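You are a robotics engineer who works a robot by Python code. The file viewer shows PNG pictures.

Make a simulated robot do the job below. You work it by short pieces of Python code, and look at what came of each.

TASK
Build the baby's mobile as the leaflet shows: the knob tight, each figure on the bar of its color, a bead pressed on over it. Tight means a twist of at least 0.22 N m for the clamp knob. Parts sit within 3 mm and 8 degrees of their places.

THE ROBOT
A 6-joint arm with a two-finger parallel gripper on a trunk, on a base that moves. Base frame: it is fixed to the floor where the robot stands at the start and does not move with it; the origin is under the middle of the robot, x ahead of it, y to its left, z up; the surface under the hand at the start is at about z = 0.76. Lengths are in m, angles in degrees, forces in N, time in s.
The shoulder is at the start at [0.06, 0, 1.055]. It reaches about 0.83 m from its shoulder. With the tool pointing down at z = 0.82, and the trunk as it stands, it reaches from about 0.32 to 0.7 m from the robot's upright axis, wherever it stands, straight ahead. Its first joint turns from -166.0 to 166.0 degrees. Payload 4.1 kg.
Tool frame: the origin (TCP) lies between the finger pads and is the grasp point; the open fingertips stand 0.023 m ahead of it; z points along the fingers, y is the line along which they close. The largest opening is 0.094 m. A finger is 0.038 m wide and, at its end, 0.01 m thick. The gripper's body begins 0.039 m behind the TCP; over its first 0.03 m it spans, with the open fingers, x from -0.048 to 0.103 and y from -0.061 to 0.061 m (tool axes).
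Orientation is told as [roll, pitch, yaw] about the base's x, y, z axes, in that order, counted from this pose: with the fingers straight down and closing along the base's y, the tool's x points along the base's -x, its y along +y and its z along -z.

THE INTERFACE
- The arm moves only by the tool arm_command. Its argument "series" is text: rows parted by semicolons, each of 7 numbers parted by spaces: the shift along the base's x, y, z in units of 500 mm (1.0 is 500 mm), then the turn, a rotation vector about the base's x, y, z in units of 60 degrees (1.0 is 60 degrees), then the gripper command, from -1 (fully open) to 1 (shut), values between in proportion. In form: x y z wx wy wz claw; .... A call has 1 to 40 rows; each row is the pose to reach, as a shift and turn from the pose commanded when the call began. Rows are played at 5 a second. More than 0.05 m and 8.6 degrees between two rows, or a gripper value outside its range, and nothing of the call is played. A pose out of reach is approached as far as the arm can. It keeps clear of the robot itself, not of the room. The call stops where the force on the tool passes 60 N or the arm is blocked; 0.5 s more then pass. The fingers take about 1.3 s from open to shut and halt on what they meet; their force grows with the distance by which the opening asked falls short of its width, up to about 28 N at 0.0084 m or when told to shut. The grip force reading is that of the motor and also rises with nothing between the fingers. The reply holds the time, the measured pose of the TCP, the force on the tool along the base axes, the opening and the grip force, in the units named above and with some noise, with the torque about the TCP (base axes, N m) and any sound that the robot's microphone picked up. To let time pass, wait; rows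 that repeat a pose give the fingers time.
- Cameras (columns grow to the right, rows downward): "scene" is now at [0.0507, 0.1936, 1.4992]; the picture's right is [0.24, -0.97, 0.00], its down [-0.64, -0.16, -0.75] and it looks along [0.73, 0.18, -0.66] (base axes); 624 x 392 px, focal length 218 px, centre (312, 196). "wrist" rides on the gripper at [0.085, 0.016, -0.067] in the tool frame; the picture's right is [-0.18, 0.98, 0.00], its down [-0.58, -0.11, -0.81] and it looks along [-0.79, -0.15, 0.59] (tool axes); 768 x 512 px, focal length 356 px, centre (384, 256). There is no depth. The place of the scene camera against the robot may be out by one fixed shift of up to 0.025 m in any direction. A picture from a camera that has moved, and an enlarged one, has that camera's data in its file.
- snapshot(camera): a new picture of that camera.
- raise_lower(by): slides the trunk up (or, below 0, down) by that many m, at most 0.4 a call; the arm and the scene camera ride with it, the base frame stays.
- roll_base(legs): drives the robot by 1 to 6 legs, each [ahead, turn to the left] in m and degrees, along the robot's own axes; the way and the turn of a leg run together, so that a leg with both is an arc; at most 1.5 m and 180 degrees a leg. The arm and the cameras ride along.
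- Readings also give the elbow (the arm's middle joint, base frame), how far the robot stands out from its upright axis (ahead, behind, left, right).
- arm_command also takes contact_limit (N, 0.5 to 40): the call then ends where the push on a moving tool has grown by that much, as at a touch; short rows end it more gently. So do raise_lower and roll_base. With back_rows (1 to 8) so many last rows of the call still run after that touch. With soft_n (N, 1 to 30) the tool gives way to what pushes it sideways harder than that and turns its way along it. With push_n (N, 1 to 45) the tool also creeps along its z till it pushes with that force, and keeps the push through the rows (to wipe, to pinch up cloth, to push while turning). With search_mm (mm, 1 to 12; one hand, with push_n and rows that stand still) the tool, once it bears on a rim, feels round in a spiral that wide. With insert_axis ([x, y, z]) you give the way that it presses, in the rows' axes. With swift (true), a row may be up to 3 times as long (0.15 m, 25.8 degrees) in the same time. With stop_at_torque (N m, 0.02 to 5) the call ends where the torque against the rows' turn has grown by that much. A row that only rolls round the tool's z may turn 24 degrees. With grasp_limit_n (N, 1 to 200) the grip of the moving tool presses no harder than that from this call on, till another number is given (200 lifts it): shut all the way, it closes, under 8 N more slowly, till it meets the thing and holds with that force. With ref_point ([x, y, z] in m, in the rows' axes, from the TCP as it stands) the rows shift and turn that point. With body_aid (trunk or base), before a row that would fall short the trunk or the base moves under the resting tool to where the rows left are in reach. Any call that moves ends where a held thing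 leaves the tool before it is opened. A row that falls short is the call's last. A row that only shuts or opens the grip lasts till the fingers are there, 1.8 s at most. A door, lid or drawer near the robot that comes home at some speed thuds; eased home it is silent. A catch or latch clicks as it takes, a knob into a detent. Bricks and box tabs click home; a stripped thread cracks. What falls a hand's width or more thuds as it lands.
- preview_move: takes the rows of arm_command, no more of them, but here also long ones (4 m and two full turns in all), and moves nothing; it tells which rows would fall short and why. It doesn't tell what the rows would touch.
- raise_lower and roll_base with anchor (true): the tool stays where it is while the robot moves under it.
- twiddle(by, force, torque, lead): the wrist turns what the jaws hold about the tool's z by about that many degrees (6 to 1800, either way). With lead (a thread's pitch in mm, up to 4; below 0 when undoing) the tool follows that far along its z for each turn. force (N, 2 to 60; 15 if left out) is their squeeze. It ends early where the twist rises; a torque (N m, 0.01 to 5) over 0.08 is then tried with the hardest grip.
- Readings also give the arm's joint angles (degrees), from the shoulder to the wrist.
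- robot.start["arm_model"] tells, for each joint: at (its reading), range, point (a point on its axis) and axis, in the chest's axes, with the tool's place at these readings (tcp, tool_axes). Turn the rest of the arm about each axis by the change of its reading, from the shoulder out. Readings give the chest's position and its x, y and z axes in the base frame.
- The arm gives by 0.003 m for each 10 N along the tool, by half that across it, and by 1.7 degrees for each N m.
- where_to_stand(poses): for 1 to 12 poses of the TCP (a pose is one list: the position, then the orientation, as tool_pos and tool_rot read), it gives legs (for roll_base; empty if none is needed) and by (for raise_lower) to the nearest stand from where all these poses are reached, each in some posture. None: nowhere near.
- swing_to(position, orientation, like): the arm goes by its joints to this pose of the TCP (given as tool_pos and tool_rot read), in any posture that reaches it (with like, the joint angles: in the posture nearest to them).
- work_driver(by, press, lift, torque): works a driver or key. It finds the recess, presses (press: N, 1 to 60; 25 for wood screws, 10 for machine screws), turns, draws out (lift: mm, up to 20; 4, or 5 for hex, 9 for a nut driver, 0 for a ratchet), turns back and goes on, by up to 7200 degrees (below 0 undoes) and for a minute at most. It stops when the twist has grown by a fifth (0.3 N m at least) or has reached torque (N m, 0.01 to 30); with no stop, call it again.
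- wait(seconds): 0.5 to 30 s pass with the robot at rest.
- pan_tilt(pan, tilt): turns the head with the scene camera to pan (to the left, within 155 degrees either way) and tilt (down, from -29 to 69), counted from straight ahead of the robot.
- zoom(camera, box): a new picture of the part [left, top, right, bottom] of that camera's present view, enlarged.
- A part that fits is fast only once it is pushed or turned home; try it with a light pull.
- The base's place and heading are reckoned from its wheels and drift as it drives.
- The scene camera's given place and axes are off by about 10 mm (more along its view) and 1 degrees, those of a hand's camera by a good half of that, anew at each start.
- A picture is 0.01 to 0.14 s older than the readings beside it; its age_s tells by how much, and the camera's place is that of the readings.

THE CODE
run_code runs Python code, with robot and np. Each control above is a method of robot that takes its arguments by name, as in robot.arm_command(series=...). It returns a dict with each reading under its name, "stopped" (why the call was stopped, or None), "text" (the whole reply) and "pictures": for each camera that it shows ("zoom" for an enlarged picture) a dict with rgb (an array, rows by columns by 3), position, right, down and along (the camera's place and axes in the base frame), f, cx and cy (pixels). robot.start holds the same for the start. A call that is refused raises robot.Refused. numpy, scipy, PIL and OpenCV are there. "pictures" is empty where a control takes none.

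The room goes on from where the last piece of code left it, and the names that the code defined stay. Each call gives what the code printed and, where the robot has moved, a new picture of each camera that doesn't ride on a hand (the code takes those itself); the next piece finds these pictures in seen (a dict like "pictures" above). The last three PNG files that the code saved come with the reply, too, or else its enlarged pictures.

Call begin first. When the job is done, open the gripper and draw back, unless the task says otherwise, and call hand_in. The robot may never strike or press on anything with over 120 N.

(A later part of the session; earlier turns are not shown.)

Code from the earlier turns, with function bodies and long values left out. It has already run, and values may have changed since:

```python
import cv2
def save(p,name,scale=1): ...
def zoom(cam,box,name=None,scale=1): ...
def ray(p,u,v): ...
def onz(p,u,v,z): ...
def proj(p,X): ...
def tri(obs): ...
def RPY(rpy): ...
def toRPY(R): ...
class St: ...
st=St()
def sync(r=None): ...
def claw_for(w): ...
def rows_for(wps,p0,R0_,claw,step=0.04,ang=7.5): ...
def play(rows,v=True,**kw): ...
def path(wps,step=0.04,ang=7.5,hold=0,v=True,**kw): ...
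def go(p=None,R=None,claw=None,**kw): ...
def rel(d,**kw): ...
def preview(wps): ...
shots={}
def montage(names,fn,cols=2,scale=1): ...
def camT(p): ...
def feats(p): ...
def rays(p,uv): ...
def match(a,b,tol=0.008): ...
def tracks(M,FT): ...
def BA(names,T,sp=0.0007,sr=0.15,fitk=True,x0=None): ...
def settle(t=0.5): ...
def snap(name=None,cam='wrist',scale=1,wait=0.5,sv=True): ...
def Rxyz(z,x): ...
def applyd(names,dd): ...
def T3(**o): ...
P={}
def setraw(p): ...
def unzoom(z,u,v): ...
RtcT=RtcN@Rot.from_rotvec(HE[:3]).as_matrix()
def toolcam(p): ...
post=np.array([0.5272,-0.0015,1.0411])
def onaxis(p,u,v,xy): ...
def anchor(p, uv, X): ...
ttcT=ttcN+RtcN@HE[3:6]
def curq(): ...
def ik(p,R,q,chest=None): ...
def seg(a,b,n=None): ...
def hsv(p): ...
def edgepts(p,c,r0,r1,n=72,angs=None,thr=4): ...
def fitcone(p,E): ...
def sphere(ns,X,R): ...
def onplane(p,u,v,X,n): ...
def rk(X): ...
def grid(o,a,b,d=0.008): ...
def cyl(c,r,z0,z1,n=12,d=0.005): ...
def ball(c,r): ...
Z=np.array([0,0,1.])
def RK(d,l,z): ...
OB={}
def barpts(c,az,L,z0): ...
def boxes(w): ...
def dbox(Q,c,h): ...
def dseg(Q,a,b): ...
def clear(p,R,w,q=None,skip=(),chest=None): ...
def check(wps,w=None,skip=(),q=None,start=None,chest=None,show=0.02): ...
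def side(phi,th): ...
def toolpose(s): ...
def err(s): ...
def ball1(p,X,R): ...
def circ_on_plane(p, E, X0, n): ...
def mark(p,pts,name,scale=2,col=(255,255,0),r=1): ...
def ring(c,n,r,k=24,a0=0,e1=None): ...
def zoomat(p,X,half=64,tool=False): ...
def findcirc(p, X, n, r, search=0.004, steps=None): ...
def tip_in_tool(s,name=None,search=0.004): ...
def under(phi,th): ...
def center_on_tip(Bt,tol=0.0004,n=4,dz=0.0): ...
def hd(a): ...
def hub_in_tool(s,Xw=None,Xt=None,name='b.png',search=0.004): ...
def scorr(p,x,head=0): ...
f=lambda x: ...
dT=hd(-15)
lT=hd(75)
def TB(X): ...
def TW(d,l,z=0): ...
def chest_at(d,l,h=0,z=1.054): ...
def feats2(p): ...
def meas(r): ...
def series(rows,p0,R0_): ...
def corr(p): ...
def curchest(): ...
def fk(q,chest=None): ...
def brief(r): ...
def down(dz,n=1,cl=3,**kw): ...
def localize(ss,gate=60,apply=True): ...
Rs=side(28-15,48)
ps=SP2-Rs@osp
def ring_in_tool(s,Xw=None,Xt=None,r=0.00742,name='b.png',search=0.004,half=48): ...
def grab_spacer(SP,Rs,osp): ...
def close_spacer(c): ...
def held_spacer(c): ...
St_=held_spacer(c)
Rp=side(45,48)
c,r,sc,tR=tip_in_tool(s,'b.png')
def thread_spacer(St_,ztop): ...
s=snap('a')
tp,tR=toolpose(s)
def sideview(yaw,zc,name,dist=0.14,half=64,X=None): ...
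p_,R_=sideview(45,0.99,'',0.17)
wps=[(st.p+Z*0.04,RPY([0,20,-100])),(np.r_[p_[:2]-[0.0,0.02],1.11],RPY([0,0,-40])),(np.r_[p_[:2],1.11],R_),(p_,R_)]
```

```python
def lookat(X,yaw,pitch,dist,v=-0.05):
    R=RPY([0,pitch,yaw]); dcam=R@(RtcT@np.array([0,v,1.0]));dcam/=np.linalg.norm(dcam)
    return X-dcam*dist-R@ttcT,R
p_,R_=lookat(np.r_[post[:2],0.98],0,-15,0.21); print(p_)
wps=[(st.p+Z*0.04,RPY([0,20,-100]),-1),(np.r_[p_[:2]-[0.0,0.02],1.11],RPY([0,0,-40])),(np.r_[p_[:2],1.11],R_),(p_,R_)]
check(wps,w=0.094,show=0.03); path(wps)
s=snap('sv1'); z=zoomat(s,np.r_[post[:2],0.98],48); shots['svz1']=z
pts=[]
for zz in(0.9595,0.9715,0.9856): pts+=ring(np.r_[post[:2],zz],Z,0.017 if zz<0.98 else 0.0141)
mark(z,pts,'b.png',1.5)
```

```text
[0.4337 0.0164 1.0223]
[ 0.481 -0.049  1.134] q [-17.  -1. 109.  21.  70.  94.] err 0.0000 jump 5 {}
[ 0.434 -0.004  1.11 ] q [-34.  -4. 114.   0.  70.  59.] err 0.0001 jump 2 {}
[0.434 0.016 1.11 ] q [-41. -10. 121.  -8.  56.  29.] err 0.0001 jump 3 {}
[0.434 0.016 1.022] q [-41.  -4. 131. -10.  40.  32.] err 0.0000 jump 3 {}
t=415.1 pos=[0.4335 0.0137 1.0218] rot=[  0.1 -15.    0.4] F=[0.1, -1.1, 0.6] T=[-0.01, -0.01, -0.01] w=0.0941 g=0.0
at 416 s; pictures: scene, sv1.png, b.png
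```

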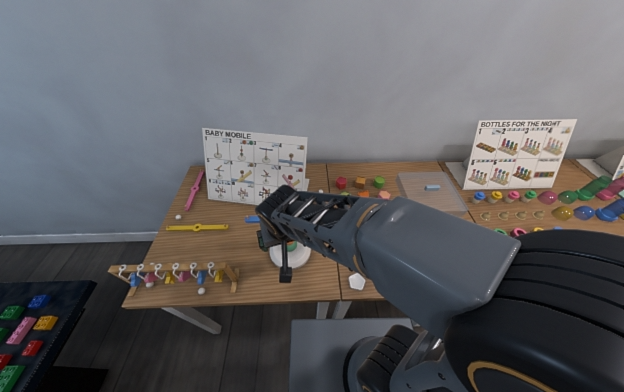

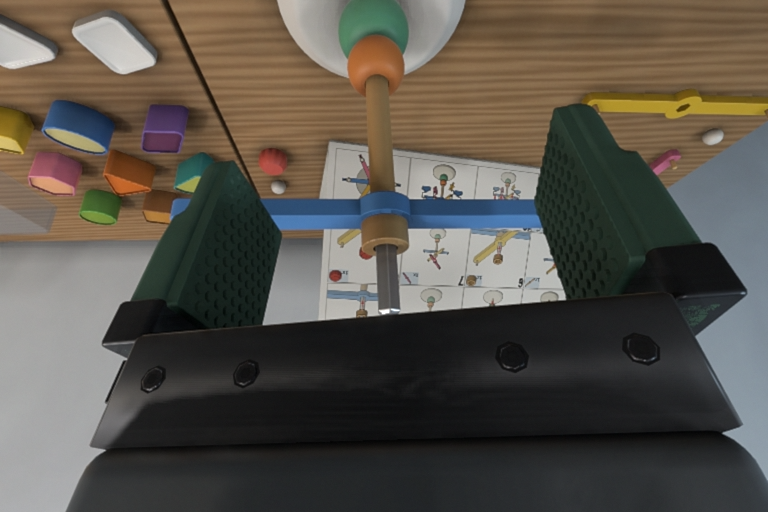

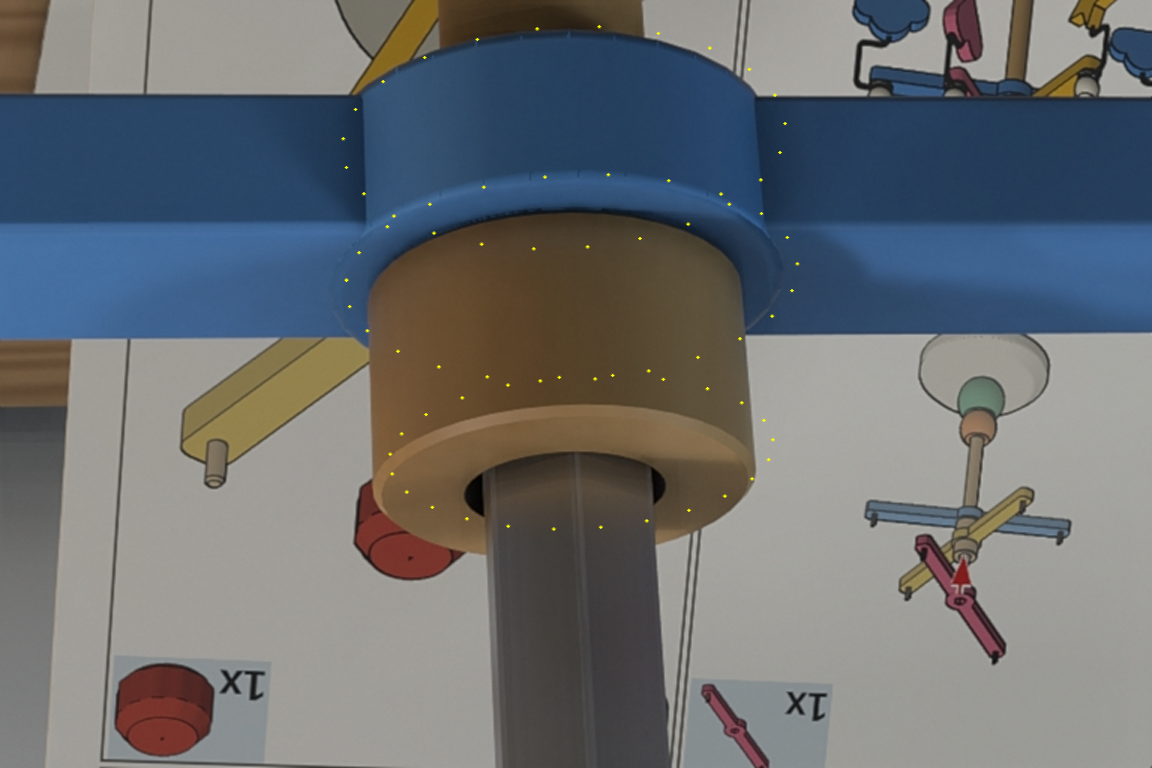

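```python
OB['spM1']=cyl(post,0.0142,0.972,0.9875)
KN=np.r_[P['knob'][:2],0.772]; KP=TW(0.535,0.385,0.772)
for dz in(0,0.08):
  ch=curchest(); ch=(ch[0]+Z*dz,ch[1])
  for yaw in(0,20):
    Rk=RPY([0,0,yaw]); print(dz,yaw)
    check([(st.p+Z*0.09,st.R),(TW(0.55,0.0,1.11),Rk),(KN+Z*0.28-dT*0.04,Rk),(KN+Z*0.015,Rk),(KN+Z*0.28-dT*0.04,Rk),(TW(0.58,0.05,1.1),Rk),(TW(0.52,0.30,1.1),RPY([0,0,75])),(KP+Z*0.2,RPY([0,0,120])),(KP+Z*0.015,RPY([0,0,120]))],w=0.05,chest=ch,skip=('knob',),show=0.03)
```

```text
0 0
[0.434 0.016 1.112] q [-41. -10. 121.  -8.  56.  29.] err 0.0000 jump 3 {}
[ 0.531 -0.142  1.11 ] q [-12.  10.  98.   0.  72.  -4.] err 0.0000 jump 4 {}
[ 0.66  -0.162  1.052] q [-11.  37.  68.   0.  75.  -5.] err 0.0000 jump 4 {}
[ 0.699 -0.173  0.787] q [-10.  67.  60.   0.  53.  -6.] err 0.0000 jump 2 {'table': (4, 'tip+'), 'leaflet': (8, 'body')}
[ 0.66  -0.162  1.052] q [-11.  37.  68.   0.  75.  -5.] err 0.0000 jump 2 {'leaflet': (9, 'body'), 'table': (19, 'tip+')}
[ 0.573 -0.102  1.1  ] q [-17.  18.  89.   0.  73.   2.] err 0.0000 jump 3 {}
[0.58  0.155 1.1  ] q [-45.  34.  65.   0.  81. -45.] err 0.0000 jump 3 {}
[0.616 0.233 0.972] q [-50.  56.  48.   0.  76. -86.] err 0.0000 jump 3 {}
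[0.616 0.233 0.787] q [-50.  73.  49.   0.  58. -86.] err 0.0000 jump 2 {'table': (4, 'tip+')}
0 20
[0.434 0.016 1.112] q [-41. -10. 121.  -8.  56.  29.] err 0.0000 jump 3 {}
[ 0.531 -0.142  1.11 ] q [-12.  10.  98.   0.  72. -24.] err 0.0000 jump 5 {}
[ 0.66  -0.162  1.052] q [-11.  37.  68.   0.  75. -25.] err 0.0000 jump 4 {}
[ 0.699 -0.173  0.787] q [-10.  67.  60.   0.  53. -26.] err 0.0000 jump 2 {'table': (4, 'tip+'), 'leaflet': (14, 'motor'), 'b6': (23, 'tip-')}
[ 0.66  -0.162  1.052] q [-11.  37.  68.   0.  75. -25.] err 0.0000 jump 2 {'leaflet': (14, 'motor'), 'table': (19, 'tip+'), 'b6': (27, 'tip-')}
[ 0.573 -0.102  1.1  ] q [-17.  18.  89.   0.  73. -18.] err 0.0000 jump 3 {}
[0.58  0.155 1.1  ] q [-45.  34.  65.   0.  81. -45.] err 0.0000 jump 3 {}
[0.616 0.233 0.972] q [-50.  56.  48.   0.  76. -86.] err 0.0000 jump 3 {}
[0.616 0.233 0.787] q [-50.  73.  49.   0.  58. -86.] err 0.0000 jump 2 {'table': (4, 'tip+')}
0.08 0
[0.434 0.016 1.112] q [-41.  -5. 130. -10.  42.  32.] err 0.0001 jump 12 {}
[ 0.531 -0.142  1.11 ] q [-12.  15. 106.   0.  59.  -4.] err 0.0000 jump 4 {}
[ 0.66  -0.162  1.052] q [-11.  41.  75.   0.  64.  -5.] err 0.0000 jump 4 {}
[ 0.699 -0.173  0.787] q [-10.  79.  52.   0.  49.  -6.] err 0.0000 jump 3 {'table': (4, 'tip+'), 'leaflet': (8, 'body')}
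[ 0.66  -0.162  1.052] q [-11.  41.  75.   0.  64.  -5.] err 0.0000 jump 3 {'leaflet': (9, 'body'), 'table': (19, 'tip+')}
[ 0.573 -0.102  1.1  ] q [-17.  22.  97.   0.  61.   2.] err 0.0000 jump 3 {}
[0.58  0.155 1.1  ] q [-45.  36.  75.   0.  69. -45.] err 0.0000 jump 3 {}
[0.616 0.233 0.972] q [-50.  61.  52.   0.  66. -86.] err 0.0000 jump 3 {}
[0.616 0.233 0.787] q [-50.  86.  38.   0.  56. -86.] err 0.0000 jump 3 {'table': (4, 'tip+')}
0.08 20
[0.434 0.016 1.112] q [-41.  -5. 130. -10.  42.  32.] err 0.0001 jump 12 {}
[ 0.531 -0.142  1.11 ] q [-12.  15. 106.   0.  59. -24.] err 0.0000 jump 6 {}
[ 0.66  -0.162  1.052] q [-11.  41.  75.   0.  64. -25.] err 0.0000 jump 4 {}
[ 0.699 -0.173  0.787] q [-10.  79.  52.   0.  49. -26.] err 0.0000 jump 3 {'table': (4, 'tip+'), 'leaflet': (14, 'motor'), 'b6': (23, 'tip-')}
[ 0.66  -0.162  1.052] q [-11.  41.  75.   0.  64. -25.] err 0.0000 jump 3 {'leaflet': (14, 'motor'), 'table': (19, 'tip+'), 'b6': (27, 'tip-')}
[ 0.573 -0.102  1.1  ] q [-17.  22.  97.   0.  61. -18.] err 0.0000 jump 3 {}
[0.58  0.155 1.1  ] q [-45.  36.  75.   0.  69. -45.] err 0.0000 jump 2 {}
[0.616 0.233 0.972] q [-50.  61.  52.   0.  66. -86.] err 0.0000 jump 3 {}
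[0.616 0.233 0.787] q [-50.  86.  38.   0.  56. -86.] err 0.0000 jump 3 {'table': (4, 'tip+')}
at 416 s; pictures: none, as the robot has not moved
```

```python
Rk=RPY([0,0,75])
wps=[(st.p+Z*0.09,st.R),(TW(0.55,0.0,1.11),RPY([0,0,30]),claw_for(0.055)),(KN+Z*0.28-dT*0.04,Rk),(KN+Z*0.08,Rk)]
check(wps+[(KN+Z*0.013,Rk)],w=0.055,skip=('knob',),show=0.03)
path(wps); s=snap('k1'); z=zoomat(s,KN,56); shots['kz1']=z
go(KN+Z*0.05+dT*0.02-lT*0.0,RPY([0,0,55]),step=0.02); s=snap('k2'); z=zoomat(s,KN,64); shots['kz2']=z
B6=np.r_[P['b6'][:2],0.769]; shots['kz3']=zoomat(s,B6,48)
montage(['kz1','kz2','kz3'],'m1.png')
```

```text
[0.434 0.016 1.112] q [-41. -10. 121.  -8.  56.  29.] err 0.0000 jump 3 {}
[ 0.531 -0.142  1.11 ] q [-12.  10.  98.   0.  72. -34.] err 0.0000 jump 6 {}
[ 0.66  -0.162  1.052] q [-11.  37.  68.   0.  75. -80.] err 0.0000 jump 4 {}
[ 0.699 -0.173  0.852] q [-10.  60.  63.   0.  58. -81.] err 0.0000 jump 2 {'leaflet': (19, 'motor')}
[ 0.699 -0.173  0.785] q [-10.  68.  60.   0.  52. -81.] err 0.0000 jump 2 {'table': (2, 'tip+'), 'b6': (18, 'fin-'), 'leaflet': (19, 'motor')}
t=420.2 pos=[ 0.7022 -0.1712  0.8512] rot=[ 0.  -0.1 75. ] F=[0.1, 0.2, 0.5] T=[-0.02, 0.01, 0.01] w=0.0549 g=0.1
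t=421.6 pos=[ 0.7185 -0.177   0.8214] rot=[ 0.3  0.1 54.8] F=[-0.2, -0.6, -0.1] T=[-0.01, -0.02, -0.02] w=0.0549 g=0.0
at 422 s; pictures: scene, k1.png, k2.png, m1.png
```

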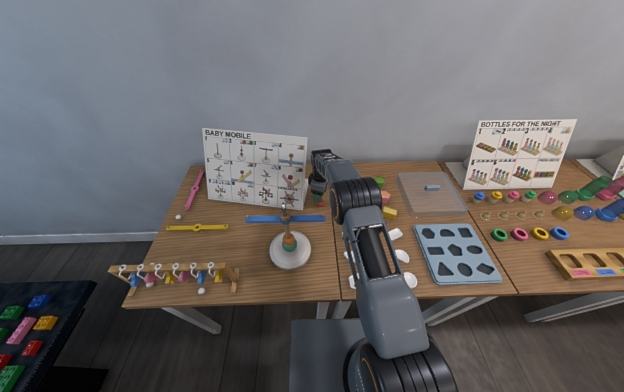

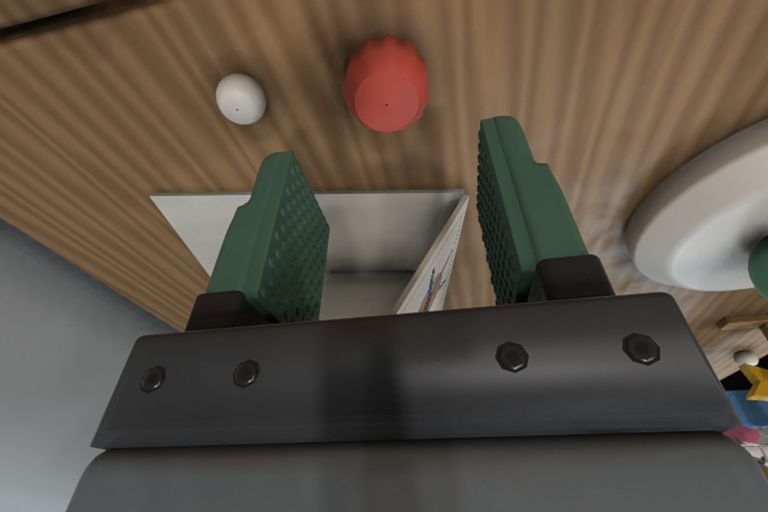

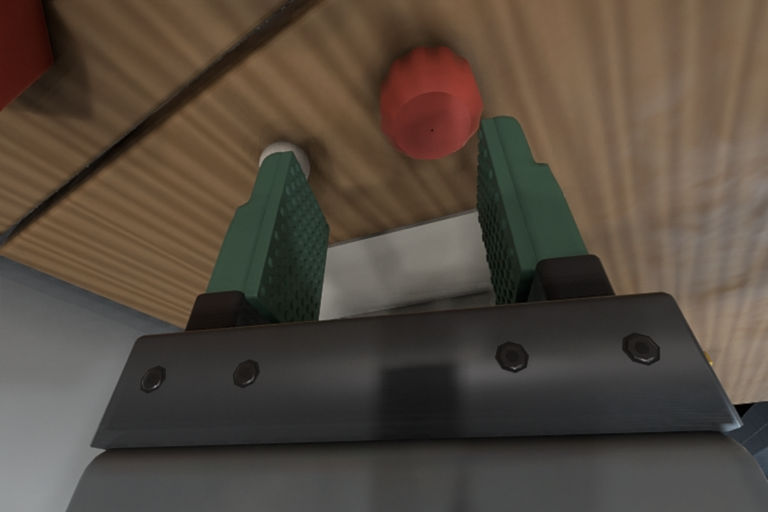

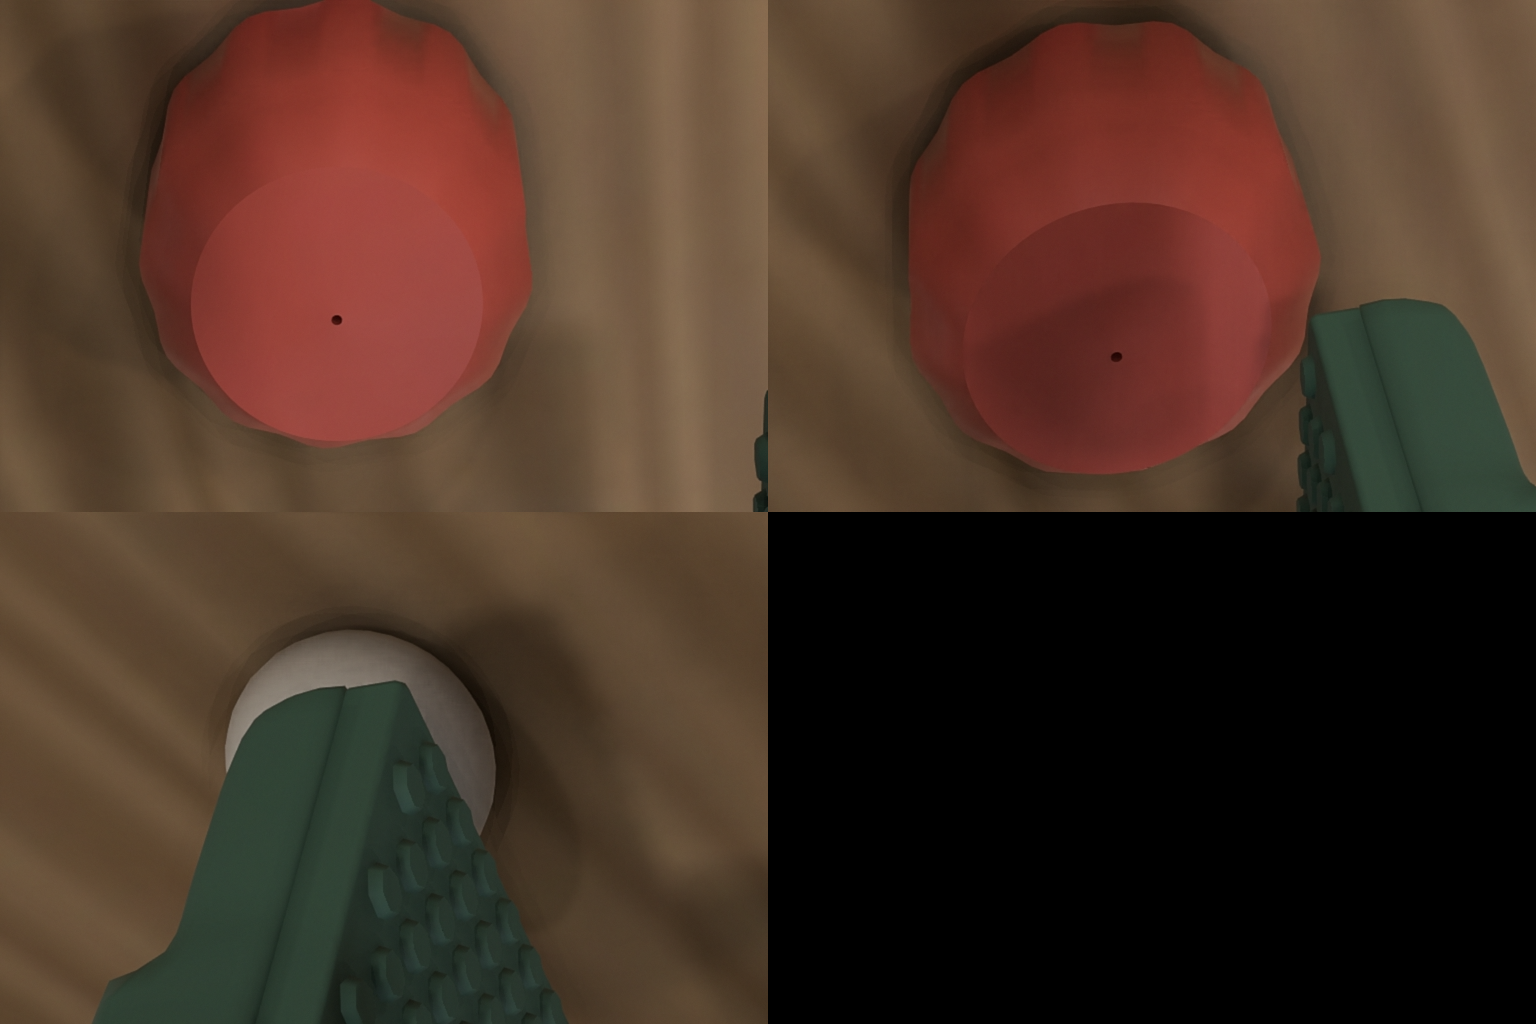

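```python
Kd,e=T3(kz1=(337,320),kz2=(349,357),pz4=(610,435));print(Kd,e)
Bd,e=T3(k1=(237.3,109.3),pz4=(722,509));print(Bd,e)
print(np.linalg.norm(onz(shots['kz1'],140,265,0.776)-onz(shots['kz1'],532,290,0.776))/2, np.linalg.norm(onz(shots['kz1'],191,305,Kd[2])-onz(shots['kz1'],483,305,Kd[2]))/2)
def finddot(p,X,rad=0.004,rdot=0.0005):
    g=cv2.cvtColor(p['rgb'],cv2.COLOR_RGB2GRAY).astype(np.float32); g=np.log(g+8)
    px=((X-p['position'])@p['along'])/p['f']; s_=max(0.8,rdot/px*0.7)
    dg=cv2.GaussianBlur(g,(0,0),s_); 
    # dark spot: lower than the darkest of a ring around it
    ringv=[cv2.warpAffine(dg,np.float32([[1,0,3.5*s_*np.cos(a)],[0,1,3.5*s_*np.sin(a)]]),g.shape[::-1],borderMode=cv2.BORDER_REPLICATE) for a in np.linspace(0,2*np.pi,12,endpoint=False)]
    sc=np.min(ringv,0)-dg
    c=proj(p,X);yy,xx=np.mgrid[:g.shape[0],:g.shape[1]]; sc[np.hypot(xx-c[0],yy-c[1])>rad/px]=-9
    v,u=np.unravel_index(sc.argmax(),sc.shape); m=(np.hypot(xx-u,yy-v)<2*s_)*np.maximum(np.mean(ringv,0)-dg-0.5*sc.max(),0)
    return np.array([(xx*m).sum(),(yy*m).sum()])/m.sum()+0.5,sc.max()
def dot_in_tool(s,Xw=None,Xt=None,name='b.png',rad=0.005,half=48):
    tp,tR=toolpose(s); X=tR.T@(Xw-tp) if Xt is None else Xt; up=tR.T@Z
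    z=toolcam(zoomat(s,X,half,True)); uv,sc=finddot(z,X,rad); c=onplane(z,*uv,X,up)
    if name: mark(z,ring(c,up,0.0015,8),name,1)
    return c,sc,tR,z
pk=np.r_[Kd[:2],0.785]
go(pk+Z*0.03,Rk,step=0.015); go(pk+Z*0.007,step=0.008)
s=snap('a');c,sc,tR,z=dot_in_tool(s,Kd);print(c*1e3,sc)
```

```text
[ 0.7031 -0.174   0.7827] [0.9 0.5 0.6]
[ 0.7655 -0.1965  0.7738] [0.6 0.6]
0.017961528103971423 0.012900693046806905
t=423.0 pos=[ 0.7029 -0.174   0.8146] rot=[ 0.1 -0.  75.3] F=[0.2, 0.1, -0.3] T=[-0.02, 0.02, 0.03] w=0.0549 g=0.1
t=424.1 pos=[ 0.7027 -0.1737  0.7917] rot=[ 0.2  0.  75.1] F=[-0.4, 0.1, 0.1] T=[-0.01, 0.01, 0.0] w=0.0549 g=0.0
[-0.8034  0.2432  8.9597] 0.2974975
at 425 s; pictures: scene, a.png, b.png
```

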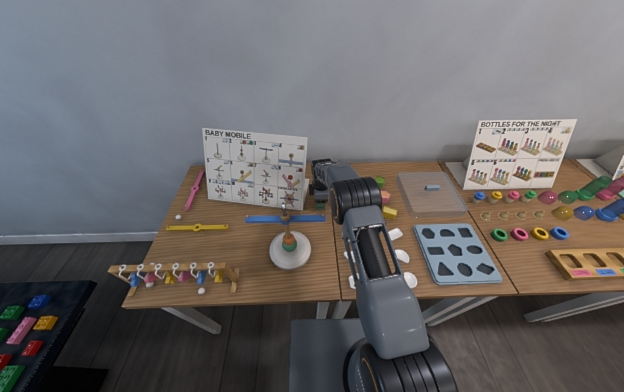

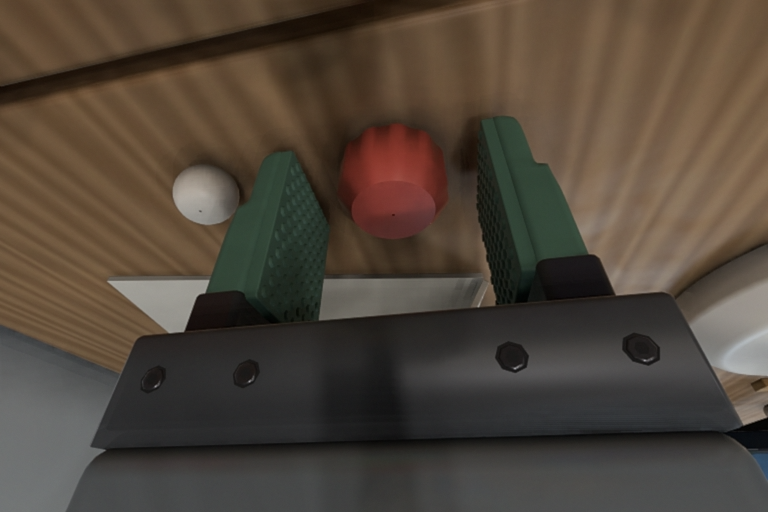

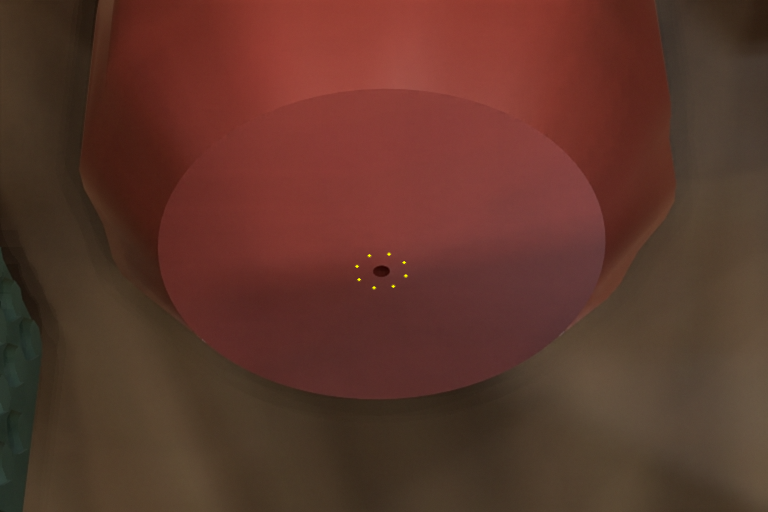

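```python
rel(-Z*0.005,v=False)
go(claw=claw_for(0.043),hold=1); go(claw=1,grasp_limit_n=15,hold=3); zg=meas(st.last)[0][2]
del OB['knob']
rel(Z*0.03,step=0.01)
R2=RPY([0,0,120]); pd=np.r_[KP[:2],zg]
wps=[(KN+Z*0.28-dT*0.04,Rk),(TW(0.58,0.05,1.11),Rk),(TW(0.52,0.30,1.11),Rk),(pd+Z*0.2,R2),(pd+Z*0.01,R2)]
check(wps); path(wps,step=0.03)
down(0.004,5,cl=2.5)
assert abs(st.p[2]-zg)<0.003
go(claw=claw_for(0.055),hold=2); rel(Z*0.04,step=0.012)
s=snap('a'); c,sc,tR,z=dot_in_tool(s,np.r_[KP[:2],Kd[2]]); Kd2=toolpose(s)[0]+tR@c; print(Kd2,sc)
OB['knob']=cyl(Kd2,0.018,0.76,0.783)
```

```text
t=426.0 pos=[ 0.7029 -0.1741  0.7873] rot=[ 0.2  0.  75.1] F=[0.5, -0.6, -0.3] T=[0.01, 0.03, 0.03] w=0.0428 g=0.0 | mean force: [0.17, 0.18, 0.09]
t=427.6 pos=[ 0.703  -0.1739  0.7878] rot=[ 0.2  0.  75.1] F=[-0.1, 0.7, 0.0] T=[-0.02, 0.02, -0.03] w=0.0352 g=13.5 | mean force: [-0.02, -0.19, 0.12]
t=428.7 pos=[ 0.7051 -0.1741  0.8168] rot=[ 0.3  0.  75.1] F=[0.3, 0.6, -0.7] T=[-0.04, -0.04, -0.04] w=0.0352 g=13.2
[ 0.66  -0.162  1.052] q [-11.  37.  68.   0.  75. -80.] err 0.0000 jump 2 {'leaflet': (19, 'motor')}
[ 0.573 -0.102  1.11 ] q [-17.  18.  88.   0.  75. -73.] err 0.0000 jump 3 {}
[0.58  0.155 1.11 ] q [-45.  34.  64.   0.  83. -45.] err 0.0000 jump 3 {}
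[0.616 0.233 0.988] q [-50.  55.  47.   0.  78. -86.] err 0.0000 jump 3 {}
[0.616 0.233 0.798] q [-50.  72.  50.   0.  59. -86.] err 0.0000 jump 2 {'table': (15, 'tip+')}
t=436.1 pos=[0.6151 0.2337 0.7999] rot=[  0.1  -0.2 119.9] F=[-0.3, 0.1, -0.2] T=[-0.01, 0.02, -0.02] w=0.0352 g=13.9
[0.6154 0.233  0.7955] err [-1.  -0.4  1.7] [0.2, -0.6, 0.2] [0.01, -0.01, -0.03] 0.0352 
[0.6177 0.2341 0.7913] err [1.3 0.7 1.5] [1.5, -0.5, 0.0] [0.01, 0.0, 0.0] 0.0352 
[0.6168 0.2336 0.786 ] err [0. 0. 0.] [0.1, -0.6, 0.3] [0.01, 0.01, 0.0] 0.0352 STOP
1, 0.0] w=0.0352 g=13.6 | stopped in row 1: the force on the tool changed by as much as was asked; the commanded pose now lies on the row's line, as far along as the tool got
t=439.6 pos=[0.6169 0.2337 0.7858] rot=[  0.1  -0.2 119.9] F=[0.2, 0.1, 0.0] T=[0.0, 0.0, -0.01] w=0.0554 g=0.0 | mean force: [-0.05, 0.08, 0.03]
t=440.9 pos=[0.6176 0.2324 0.8272] rot=[  0.1  -0.2 119.9] F=[-0.2, 0.0, -0.5] T=[0.03, 0.03, 0.02] w=0.0554 g=0.0
[0.6172 0.233  0.7827] 0.73858
at 441 s; pictures: scene, a.png, b.png
```

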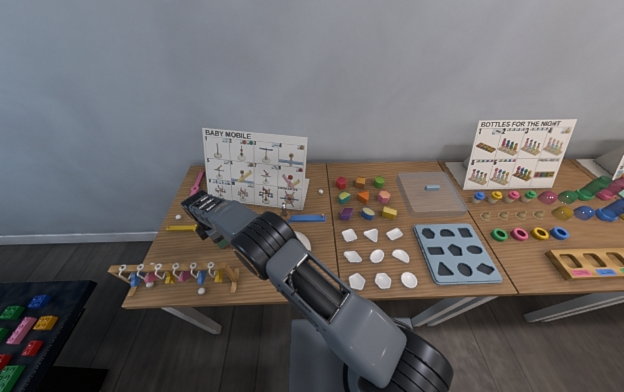

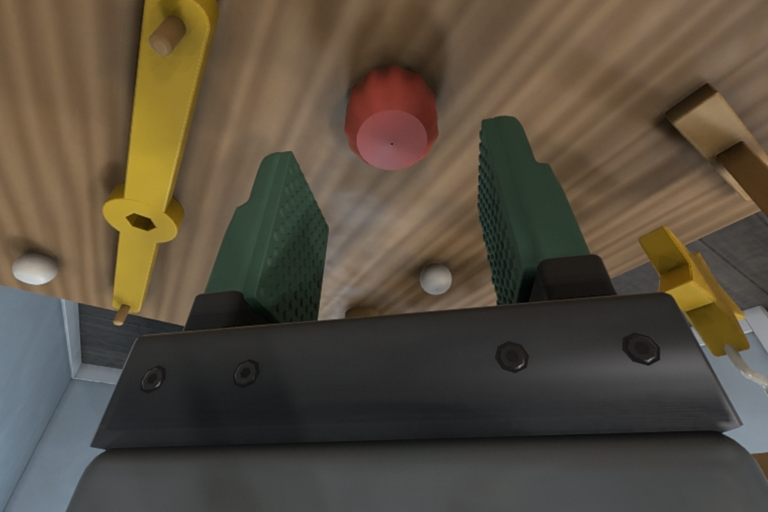

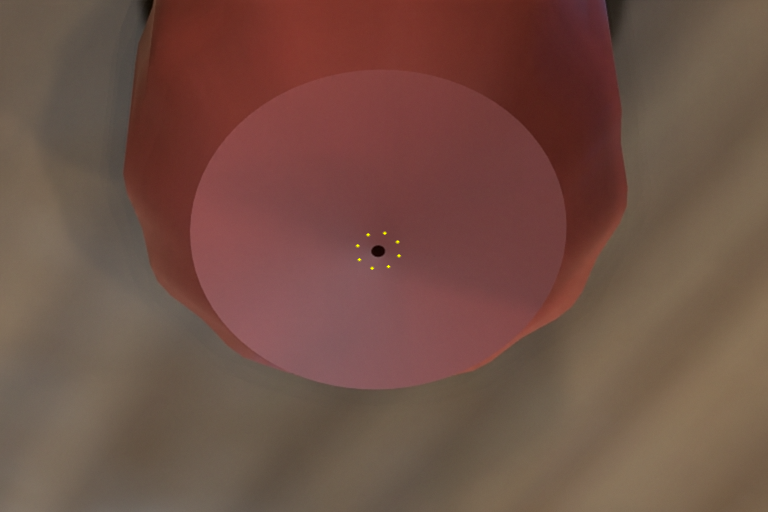

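```python
B6=np.r_[Bd[:2],0.768]; Rb6=under(20,15); ob=np.array([0.009,0,0.0175]); pb=B6-Rb6@ob
BP=TW(0.53,0.45,0.768); R2=under(60,15)
wps=[(np.r_[st.p[:2],1.0],st.R),(TW(0.52,0.30,1.11),Rk),(TW(0.58,0.05,1.11),Rb6,claw_for(0.036)),(pb+Z*0.26-dT*0.06,Rb6),(pb+Z*0.10-dT*0.01,Rb6),(pb+Z*0.04,Rb6)]
check(wps+[(pb,Rb6),(pb+Z*0.26-dT*0.06,Rb6),(TW(0.58,0.05,1.11),Rb6),(TW(0.52,0.33,1.11),R2),(BP-R2@ob+Z*0.2,R2),(BP-R2@ob,R2)],w=0.036,skip=('b6',),show=0.03)
```

```text
[0.617 0.234 1.   ] q [-50.  55.  45.   0.  80. -86.] err 0.0000 jump 2 {}
[0.58  0.155 1.11 ] q [-45.  34.  64.   0.  83. -45.] err 0.0000 jump 3 {}
[ 0.573 -0.102  1.11 ] q [-15.  10.  99.   6.  57. -23.] err 0.0000 jump 4 {}
[ 0.711 -0.18   1.047] q [ -7.  40.  64.   8.  62. -31.] err 0.0000 jump 4 {}
[ 0.76  -0.192  0.887] q [ -7.  62.  53.   9.  52. -34.] err 0.0000 jump 2 {'leaflet': (12, 'body')}
[ 0.769 -0.195  0.827] q [ -7.  71.  46.   9.  50. -34.] err 0.0000 jump 2 {'leaflet': (14, 'body')}
[ 0.769 -0.195  0.787] q [ -7.  77.  42.  10.  48. -35.] err 0.0000 jump 2 {'table': (0, 'tip+'), 'leaflet': (15, 'motor')}
[ 0.711 -0.18   1.047] q [ -7.  40.  64.   8.  62. -31.] err 0.0000 jump 3 {'leaflet': (14, 'body'), 'table': (15, 'tip+')}
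[ 0.573 -0.102  1.11 ] q [-15.  10.  99.   6.  57. -23.] err 0.0000 jump 4 {}
[0.588 0.184 1.11 ] q [-45.  30.  71.   8.  67. -33.] err 0.0000 jump 3 {}
[0.63  0.301 0.987] q [-53.  59.  42.   6.  66. -25.] err 0.0000 jump 4 {}
[0.63  0.301 0.787] q [-53.  77.  43.   8.  47. -28.] err 0.0000 jump 2 {'table': (0, 'tip+'), 'knob': (28, 'fin-')}
at 441 s; pictures: none, as the robot has not moved
```

```python
Rb6=under(45,15); pb=B6-Rb6@ob
wps=[(np.r_[st.p[:2],1.0],st.R),(TW(0.52,0.30,1.11),Rk),(TW(0.58,0.05,1.11),Rb6,claw_for(0.036)),(pb+Z*0.26-dT*0.06,Rb6),(pb+Z*0.10-dT*0.01,Rb6),(pb+Z*0.04,Rb6)]
check(wps+[(pb,Rb6)],w=0.036,skip=('b6',),show=0.03)
path(wps[:-2]);path(wps[-2:],step=0.02)
s=snap('b6a'); shots['b6z1']=zoomat(s,B6,43)
go(pb+Z*0.012,step=0.008)
s=snap('b6b'); shots['b6z2']=zoomat(s,B6,43)
montage(['b6z1','b6z2'],'m1.png')
```

```text
[0.617 0.234 1.   ] q [-50.  55.  45.   0.  80. -86.] err 0.0000 jump 2 {}
[0.58  0.155 1.11 ] q [-45.  34.  64.   0.  83. -45.] err 0.0000 jump 3 {}
[ 0.573 -0.102  1.11 ] q [-13.  12.  96.  13.  62. -53.] err 0.0000 jump 3 {}
[ 0.71  -0.178  1.047] q [ -6.  43.  60.  13.  69. -58.] err 0.0000 jump 4 {}
[ 0.759 -0.191  0.887] q [ -6.  66.  46.  14.  60. -61.] err 0.0000 jump 2 {'leaflet': (20, 'motor')}
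[ 0.768 -0.194  0.827] q [ -5.  76.  37.  14.  59. -62.] err 0.0000 jump 2 {'leaflet': (22, 'motor')}
[ 0.768 -0.194  0.787] q [ -5.  82.  33.  15.  58. -62.] err 0.0000 jump 2 {'table': (0, 'tip+'), 'leaflet': (26, 'motor')}
t=446.4 pos=[ 0.7095 -0.1762  1.0484] rot=[  0.1 -15.1  45.2] F=[0.5, -0.1, -0.2] T=[-0.01, -0.02, -0.01] w=0.0363 g=0.0
t=449.4 pos=[ 0.7682 -0.1945  0.8277] rot=[  0.  -15.1  45.2] F=[0.4, 0.0, -0.4] T=[0.01, -0.02, -0.04] w=0.0363 g=0.0
t=451.1 pos=[ 0.7677 -0.1935  0.8003] rot=[ -0.1 -15.1  45.2] F=[-0.4, 0.2, 0.0] T=[-0.01, 0.03, -0.03] w=0.0363 g=0.0
at 452 s; pictures: scene, b6a.png, b6b.png, m1.png
```

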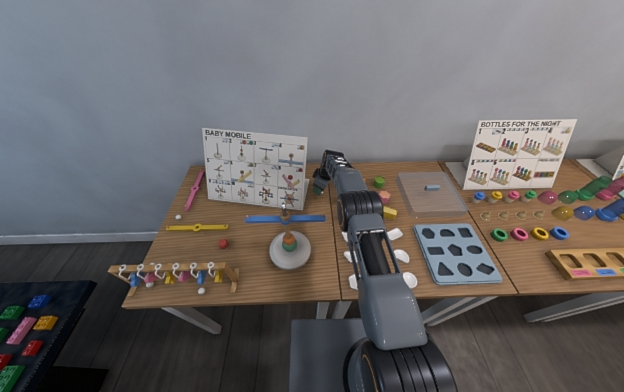

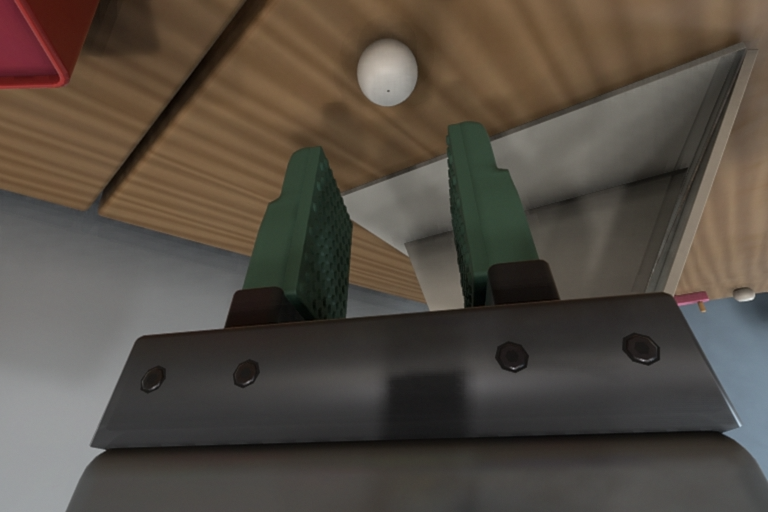

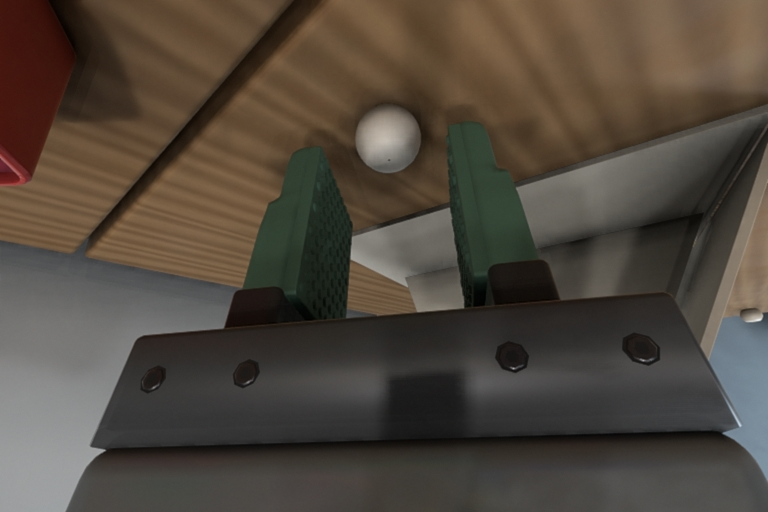

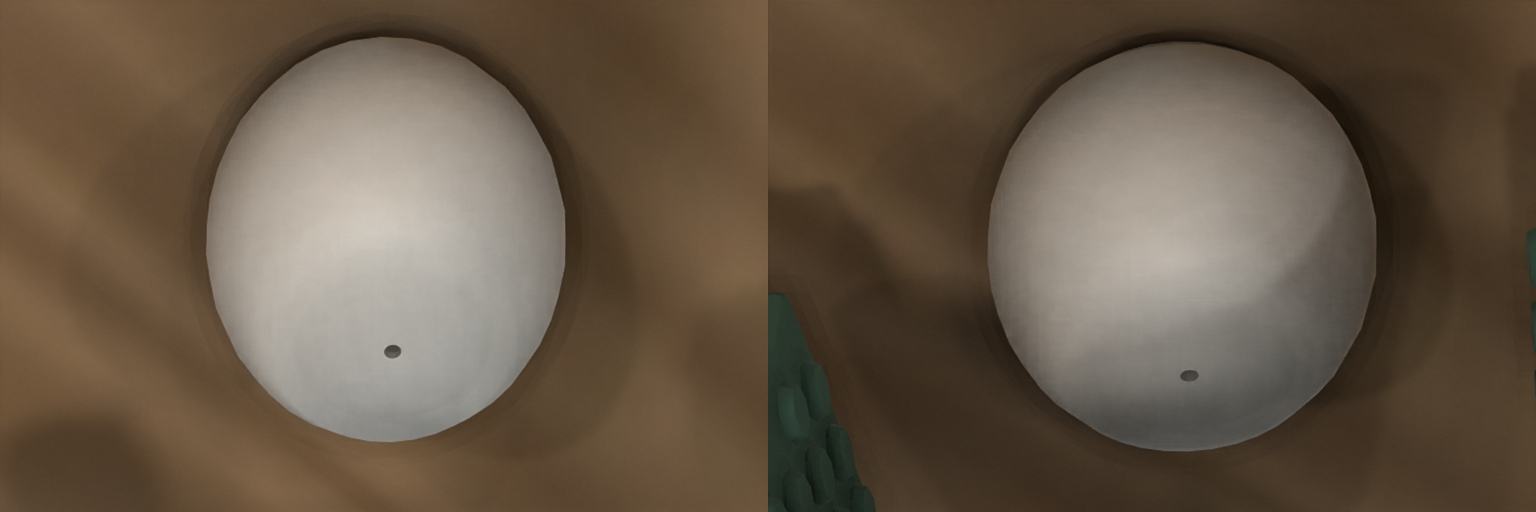

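```python
print(T3(b6z1=(393,351.5),b6z2=(421.5,375.5),k1=(237.3,109.3)))
obs=[]
for n in('b6z1','b6z2'):
    X,a_,al,q=ball1(shots[n],B6,0.0105);print(X,q); obs.append((shots[n],*proj(shots[n],X)))
X,a_,al,q=ball1(shots['k1'],B6,0.0105);print(X,q); obs.append((shots['k1'],*proj(shots['k1'],X)))
print(tri(obs))
for n,uv in(('b6z1',(393,351.5)),('b6z2',(421.5,375.5))):
    X=ball1(shots[n],B6,0.0105)[0]; print(onaxis(shots[n],*uv,X)[0]-X)
```

```text
(array([ 0.7617, -0.1985,  0.7791]), array([0.9, 0.6, 0.4]))
[ 0.7655 -0.1966  0.7672] 0.9583333333333334
[ 0.7647 -0.1955  0.7679] 0.9027777777777778
[ 0.7655 -0.1962  0.765 ] 1.0
(array([ 0.7622, -0.1982,  0.7709]), [np.float64(0.0008775953704225275), np.float64(0.000614593360698168), np.float64(0.0003506064244924051)])
[-0.     0.     0.008]
[-0.     0.     0.008]
at 452 s; pictures: none, as the robot has not moved
```

```python
RB=0.010
def bead_in_tool(s,Xw=None,Xt=None,name='b.png'):
    tp,tR=toolpose(s); X=tR.T@(Xw-tp) if Xt is None else Xt
    z=toolcam(zoomat(s,X,56,True)); c,a_,al,q=ball1(z,X,RB)
    up=tR.T@Z; uv,sc=finddot(z,c+up*0.0076,0.003); o,d=ray(z,*uv)
    b_=(c-o)@d; t=b_-np.sqrt(max(0,0.0076**2-(np.linalg.norm(c-o)**2-b_**2))); ax=(o+t*d-c)/0.0076
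    if name: mark(z,ring(c,a_,RB,36)+ring(o+t*d,up,0.0012,8),name,1)
    return c,q,tR,tR@ax,sc
B6=np.array([0.7632,-0.1975,0.769])
s=snap(); c,q,tR,ax,sc=bead_in_tool(s,B6); d=tR@(c-ob); print(d*1e3,q,ax,sc,toolpose(s)[0]+tR@c)
rel([d[0],d[1],-0.007],v=False)
s=snap(); c,q,tR,ax,sc=bead_in_tool(s,B6); d=tR@(c-ob); print(d*1e3,q,ax,sc,toolpose(s)[0]+tR@c)
rel([d[0]*0.7,d[1]*0.7,-0.002],v=False); down(0.003,3,cl=2.5)
s=snap(); c,q,tR,ax,sc=bead_in_tool(s,B6); d=tR@(c-ob); print(c*1e3,q,ax,sc,toolpose(s)[0]+tR@c)
```

```text
[-3.3057 -1.4221 -9.6516] 0.9305555555555556 [0.0028 0.0006 1.    ] -0.0026102066 [ 0.7613 -0.1981  0.7715]
[-0.6016 -0.8027 -2.8688] 0.8611111111111112 [0.01   0.0067 0.9999] 0.1437335 [ 0.7617 -0.1987  0.7697]
[ 0.7632 -0.1961  0.7866] err [-1.5 -0.5 -0.6] [-0.2, 0.3, -0.6] [-0.01, -0.01, -0.01] 0.0363 
[ 0.7634 -0.196   0.7864] err [0. 0. 0.] [-0.3, -0.2, 0.7] [0.01, 0.0, -0.01] 0.0363 STOP
 0.0, -0.01] w=0.0363 g=0.0 | stopped in row 1: the force on the tool changed by as much as was asked; the commanded pose now lies on the row's line, as far along as the tool got
[ 7.9701  0.8372 15.148 ] 0.8055555555555556 [ 0.0041 -0.0015  1.    ] 0.12963343 [ 0.7605 -0.1986  0.7701]
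at 456 s; pictures: scene, b.png
```

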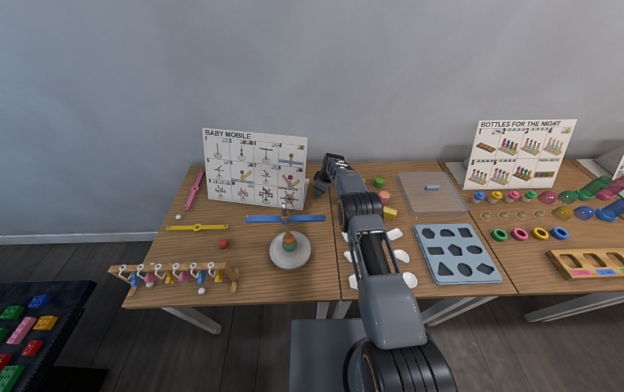

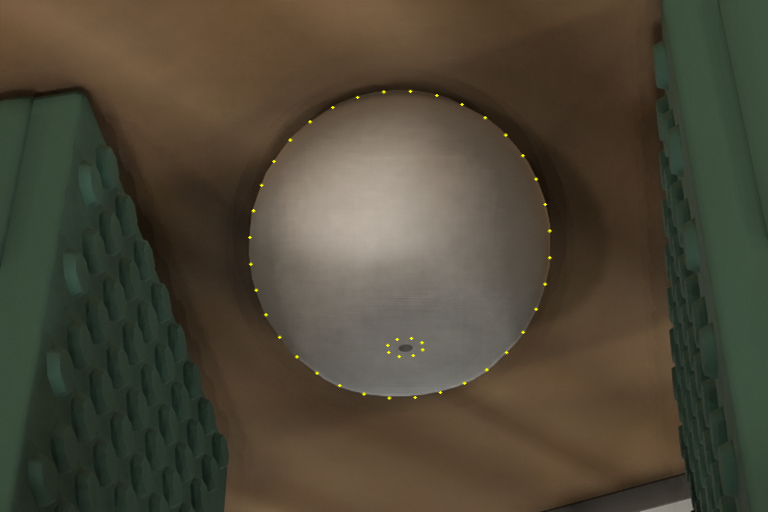

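```python
rel(Z*0.0008,v=False)
go(claw=claw_for(0.027),hold=1); go(claw=1,grasp_limit_n=10,hold=3); zg=meas(st.last)[0][2]
del OB['b6']
rel(Z*0.03,step=0.008)
s=snap(); cb,q,tR,ax,sc=bead_in_tool(s,Xt=c); print(cb*1e3,q,ax,sc)
pd=BP-R2@cb; pd[2]=zg
wps=[(pb+Z*0.10-dT*0.01,Rb6),(pb+Z*0.26-dT*0.06,Rb6),(TW(0.58,0.05,1.11),Rb6),(TW(0.52,0.33,1.11),R2),(pd+Z*0.2,R2),(pd+Z*0.009,R2)]
path(wps,step=0.03)
down(0.003,6,cl=2.5)
s=snap(); cb,q,tR,ax,sc=bead_in_tool(s,Xt=cb); print(cb*1e3,q,ax,sc,zg)
```

```text
t=457.3 pos=[ 0.7645 -0.1965  0.788 ] rot=[  0.  -15.   45.2] F=[0.7, -1.2, -0.4] T=[0.02, 0.03, -0.05] w=0.0274 g=0.0 | mean force: [0.22, -0.17, 0.11]
t=459.5 pos=[ 0.7648 -0.1963  0.7878] rot=[  0.  -15.   45.2] F=[0.6, 0.6, -0.1] T=[0.01, 0.01, 0.03] w=0.0194 g=8.4 | mean force: [0.01, 0.16, 0.16]
t=460.6 pos=[ 0.7647 -0.1968  0.8189] rot=[ -0.1 -15.   45.2] F=[0.5, 0.0, 0.2] T=[0.03, -0.03, -0.01] w=0.0194 g=8.7
[ 7.9782  0.9081 15.6499] 0.43478260869565216 [0.0374 0.0352 0.9987] 0.019720554
t=469.3 pos=[0.6306 0.3011 0.7985] rot=[ -0.1 -14.9  60. ] F=[0.2, 1.4, -0.4] T=[0.0, 0.05, -0.02] w=0.0194 g=8.3
[0.6312 0.3026 0.7942] err [0.2 2.4 0.4] [0.5, -0.4, 0.1] [0.01, -0.01, 0.01] 0.0194 
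[0.6322 0.3006 0.7916] err [1.2 0.4 0.8] [-0.4, -0.4, -0.1] [0.01, 0.0, 0.02] 0.0194 
[0.632  0.3007 0.7885] err [1.  0.5 0.7] [-0.7, 0.6, -0.4] [0.02, 0.02, 0.01] 0.0194 
[0.6336 0.3015 0.7869] err [0. 0. 0.] [-0.5, -0.5, 0.1] [-0.01, 0.01, 0.0] 0.0194 STOP
.01, 0.0] w=0.0194 g=8.7 | stopped in row 1: the force on the tool changed by as much as was asked; the commanded pose now lies on the row's line, as far along as the tool got
[ 8.0937  0.9366 15.2081] 0.5416666666666666 [0.0302 0.0459 0.9985] 0.16352367 0.7878
at 473 s; pictures: scene, b.png
```

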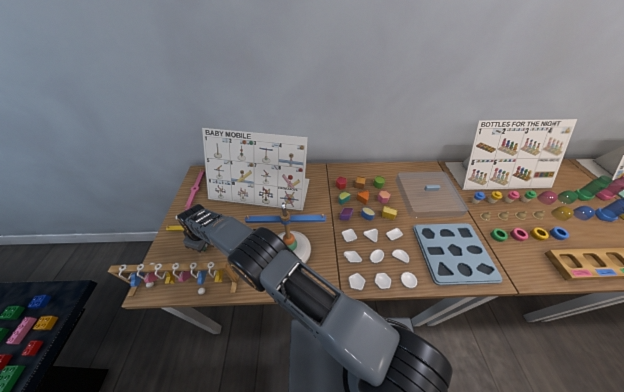

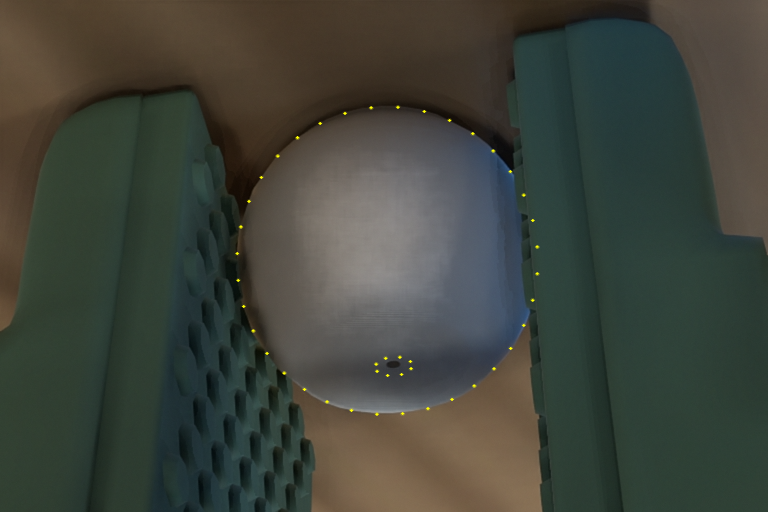

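```python
go(claw=claw_for(0.036),hold=2); rel(Z*0.03,step=0.01)
s=snap(); cb,q,tR,ax,sc=bead_in_tool(s,np.r_[BP[:2],0.77]); P['b6']=toolpose(s)[0]+tR@cb; print(P['b6'],q,ax,sc)
OB['b6']=ball(np.r_[P['b6'][:2],0.77],0.01)
path([(np.r_[st.p[:2],1.0],st.R),(TW(0.52,0.30,1.13),RPY([0,0,30])),(TW(0.42,-0.05,1.17),RPY([0,0,-15]))])
OB['pink']=barpts(P['pink'],-15,0.111,0.76)
print('pink pins',T3(w6=(134,101),w7=(183,188),w2=(504,235)),T3(w7=(26,207),w8=(73,246),w2=(472,297)))
for l in(0.25,0.30,0.33):
    ch=chest_at(0.075,l); print('--- l',l)
    PK=np.r_[P['pink'][:2],0.766]; Rk_=side(-15,35); pk=PK-dT*0.038-Rk_@np.array([-0.016,0,0.0185])
    q,e=ik(pk+Z*0.1,Rk_,[-20,50,60,-60,30,-120],ch)
    check([(pk,Rk_)],w=0.035,q=q,start=(pk+Z*0.1,Rk_),chest=ch,skip=('pink',),show=0.03)
    Rk_=side(165,-25); Rk_=under(-15,25); pk=PK-dT*0.035-Rk_@np.array([0.016,0,0.0185])
    q,e=ik(pk+Z*0.1,Rk_,[-20,50,60,0,30,0],ch)
    check([(pk,Rk_)],w=0.035,q=q,start=(pk+Z*0.1,Rk_),chest=ch,skip=('pink',),show=0.03)
```

```text
t=474.1 pos=[0.6313 0.3007 0.7871] rot=[ -0.1 -14.9  60. ] F=[1.3, -0.5, 0.2] T=[-0.03, 0.0, 0.01] w=0.0362 g=0.0 | mean force: [0.02, -0.16, 0.31]
t=475.1 pos=[0.6334 0.3007 0.8172] rot=[ -0.1 -14.9  60. ] F=[0.5, 0.0, 0.4] T=[-0.03, 0.02, -0.01] w=0.0362 g=0.1
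[0.6302 0.2974 0.7719] 0.9444444444444444 [0.0006 0.0007 1.    ] 0.23401308
t=480.3 pos=[ 0.3878 -0.1592  1.1705] rot=[  0.4  -0.3 -15. ] F=[-0.4, 0.0, 0.6] T=[0.04, -0.01, 0.0] w=0.0362 g=0.0
pink pins (array([0.8239, 0.3718, 0.7907]), array([1.8, 1.2, 0.6])) (array([1.0455, 0.3213, 0.7791]), array([1.4, 1.6, 2. ]))
--- l 0.25
[0.906 0.358 0.79 ] q [ -31.   88.   25.  -28.   40. -132.] err 0.0000 jump 4 {'table': (1, 'tip+'), 'leaflet': (25, 'body')}
[0.913 0.356 0.79 ] q [-30.  90.  17. -15.  52.  36.] err 0.0250 jump 1 {'table': (1, 'tip+'), 'b5': (17, 'cam'), 'leaflet': (21, 'body')}
--- l 0.3
[0.906 0.358 0.79 ] q [ -27.   77.   46.  -33.   29. -128.] err 0.0000 jump 2 {'table': (1, 'tip+'), 'leaflet': (25, 'body')}
[0.913 0.356 0.79 ] q [-26.  90.  17. -14.  51.  32.] err 0.0000 jump 6 {'table': (1, 'tip+'), 'b5': (17, 'cam'), 'leaflet': (21, 'body')}
--- l 0.33
[0.906 0.358 0.79 ] q [ -25.   73.   53.  -35.   25. -127.] err 0.0000 jump 2 {'table': (1, 'tip+'), 'leaflet': (25, 'body')}
[0.913 0.356 0.79 ] q [-23.  81.  35. -15.  41.  32.] err 0.0000 jump 2 {'table': (1, 'tip+'), 'b5': (17, 'cam'), 'leaflet': (21, 'body')}
at 480 s; pictures: scene, b.png
```

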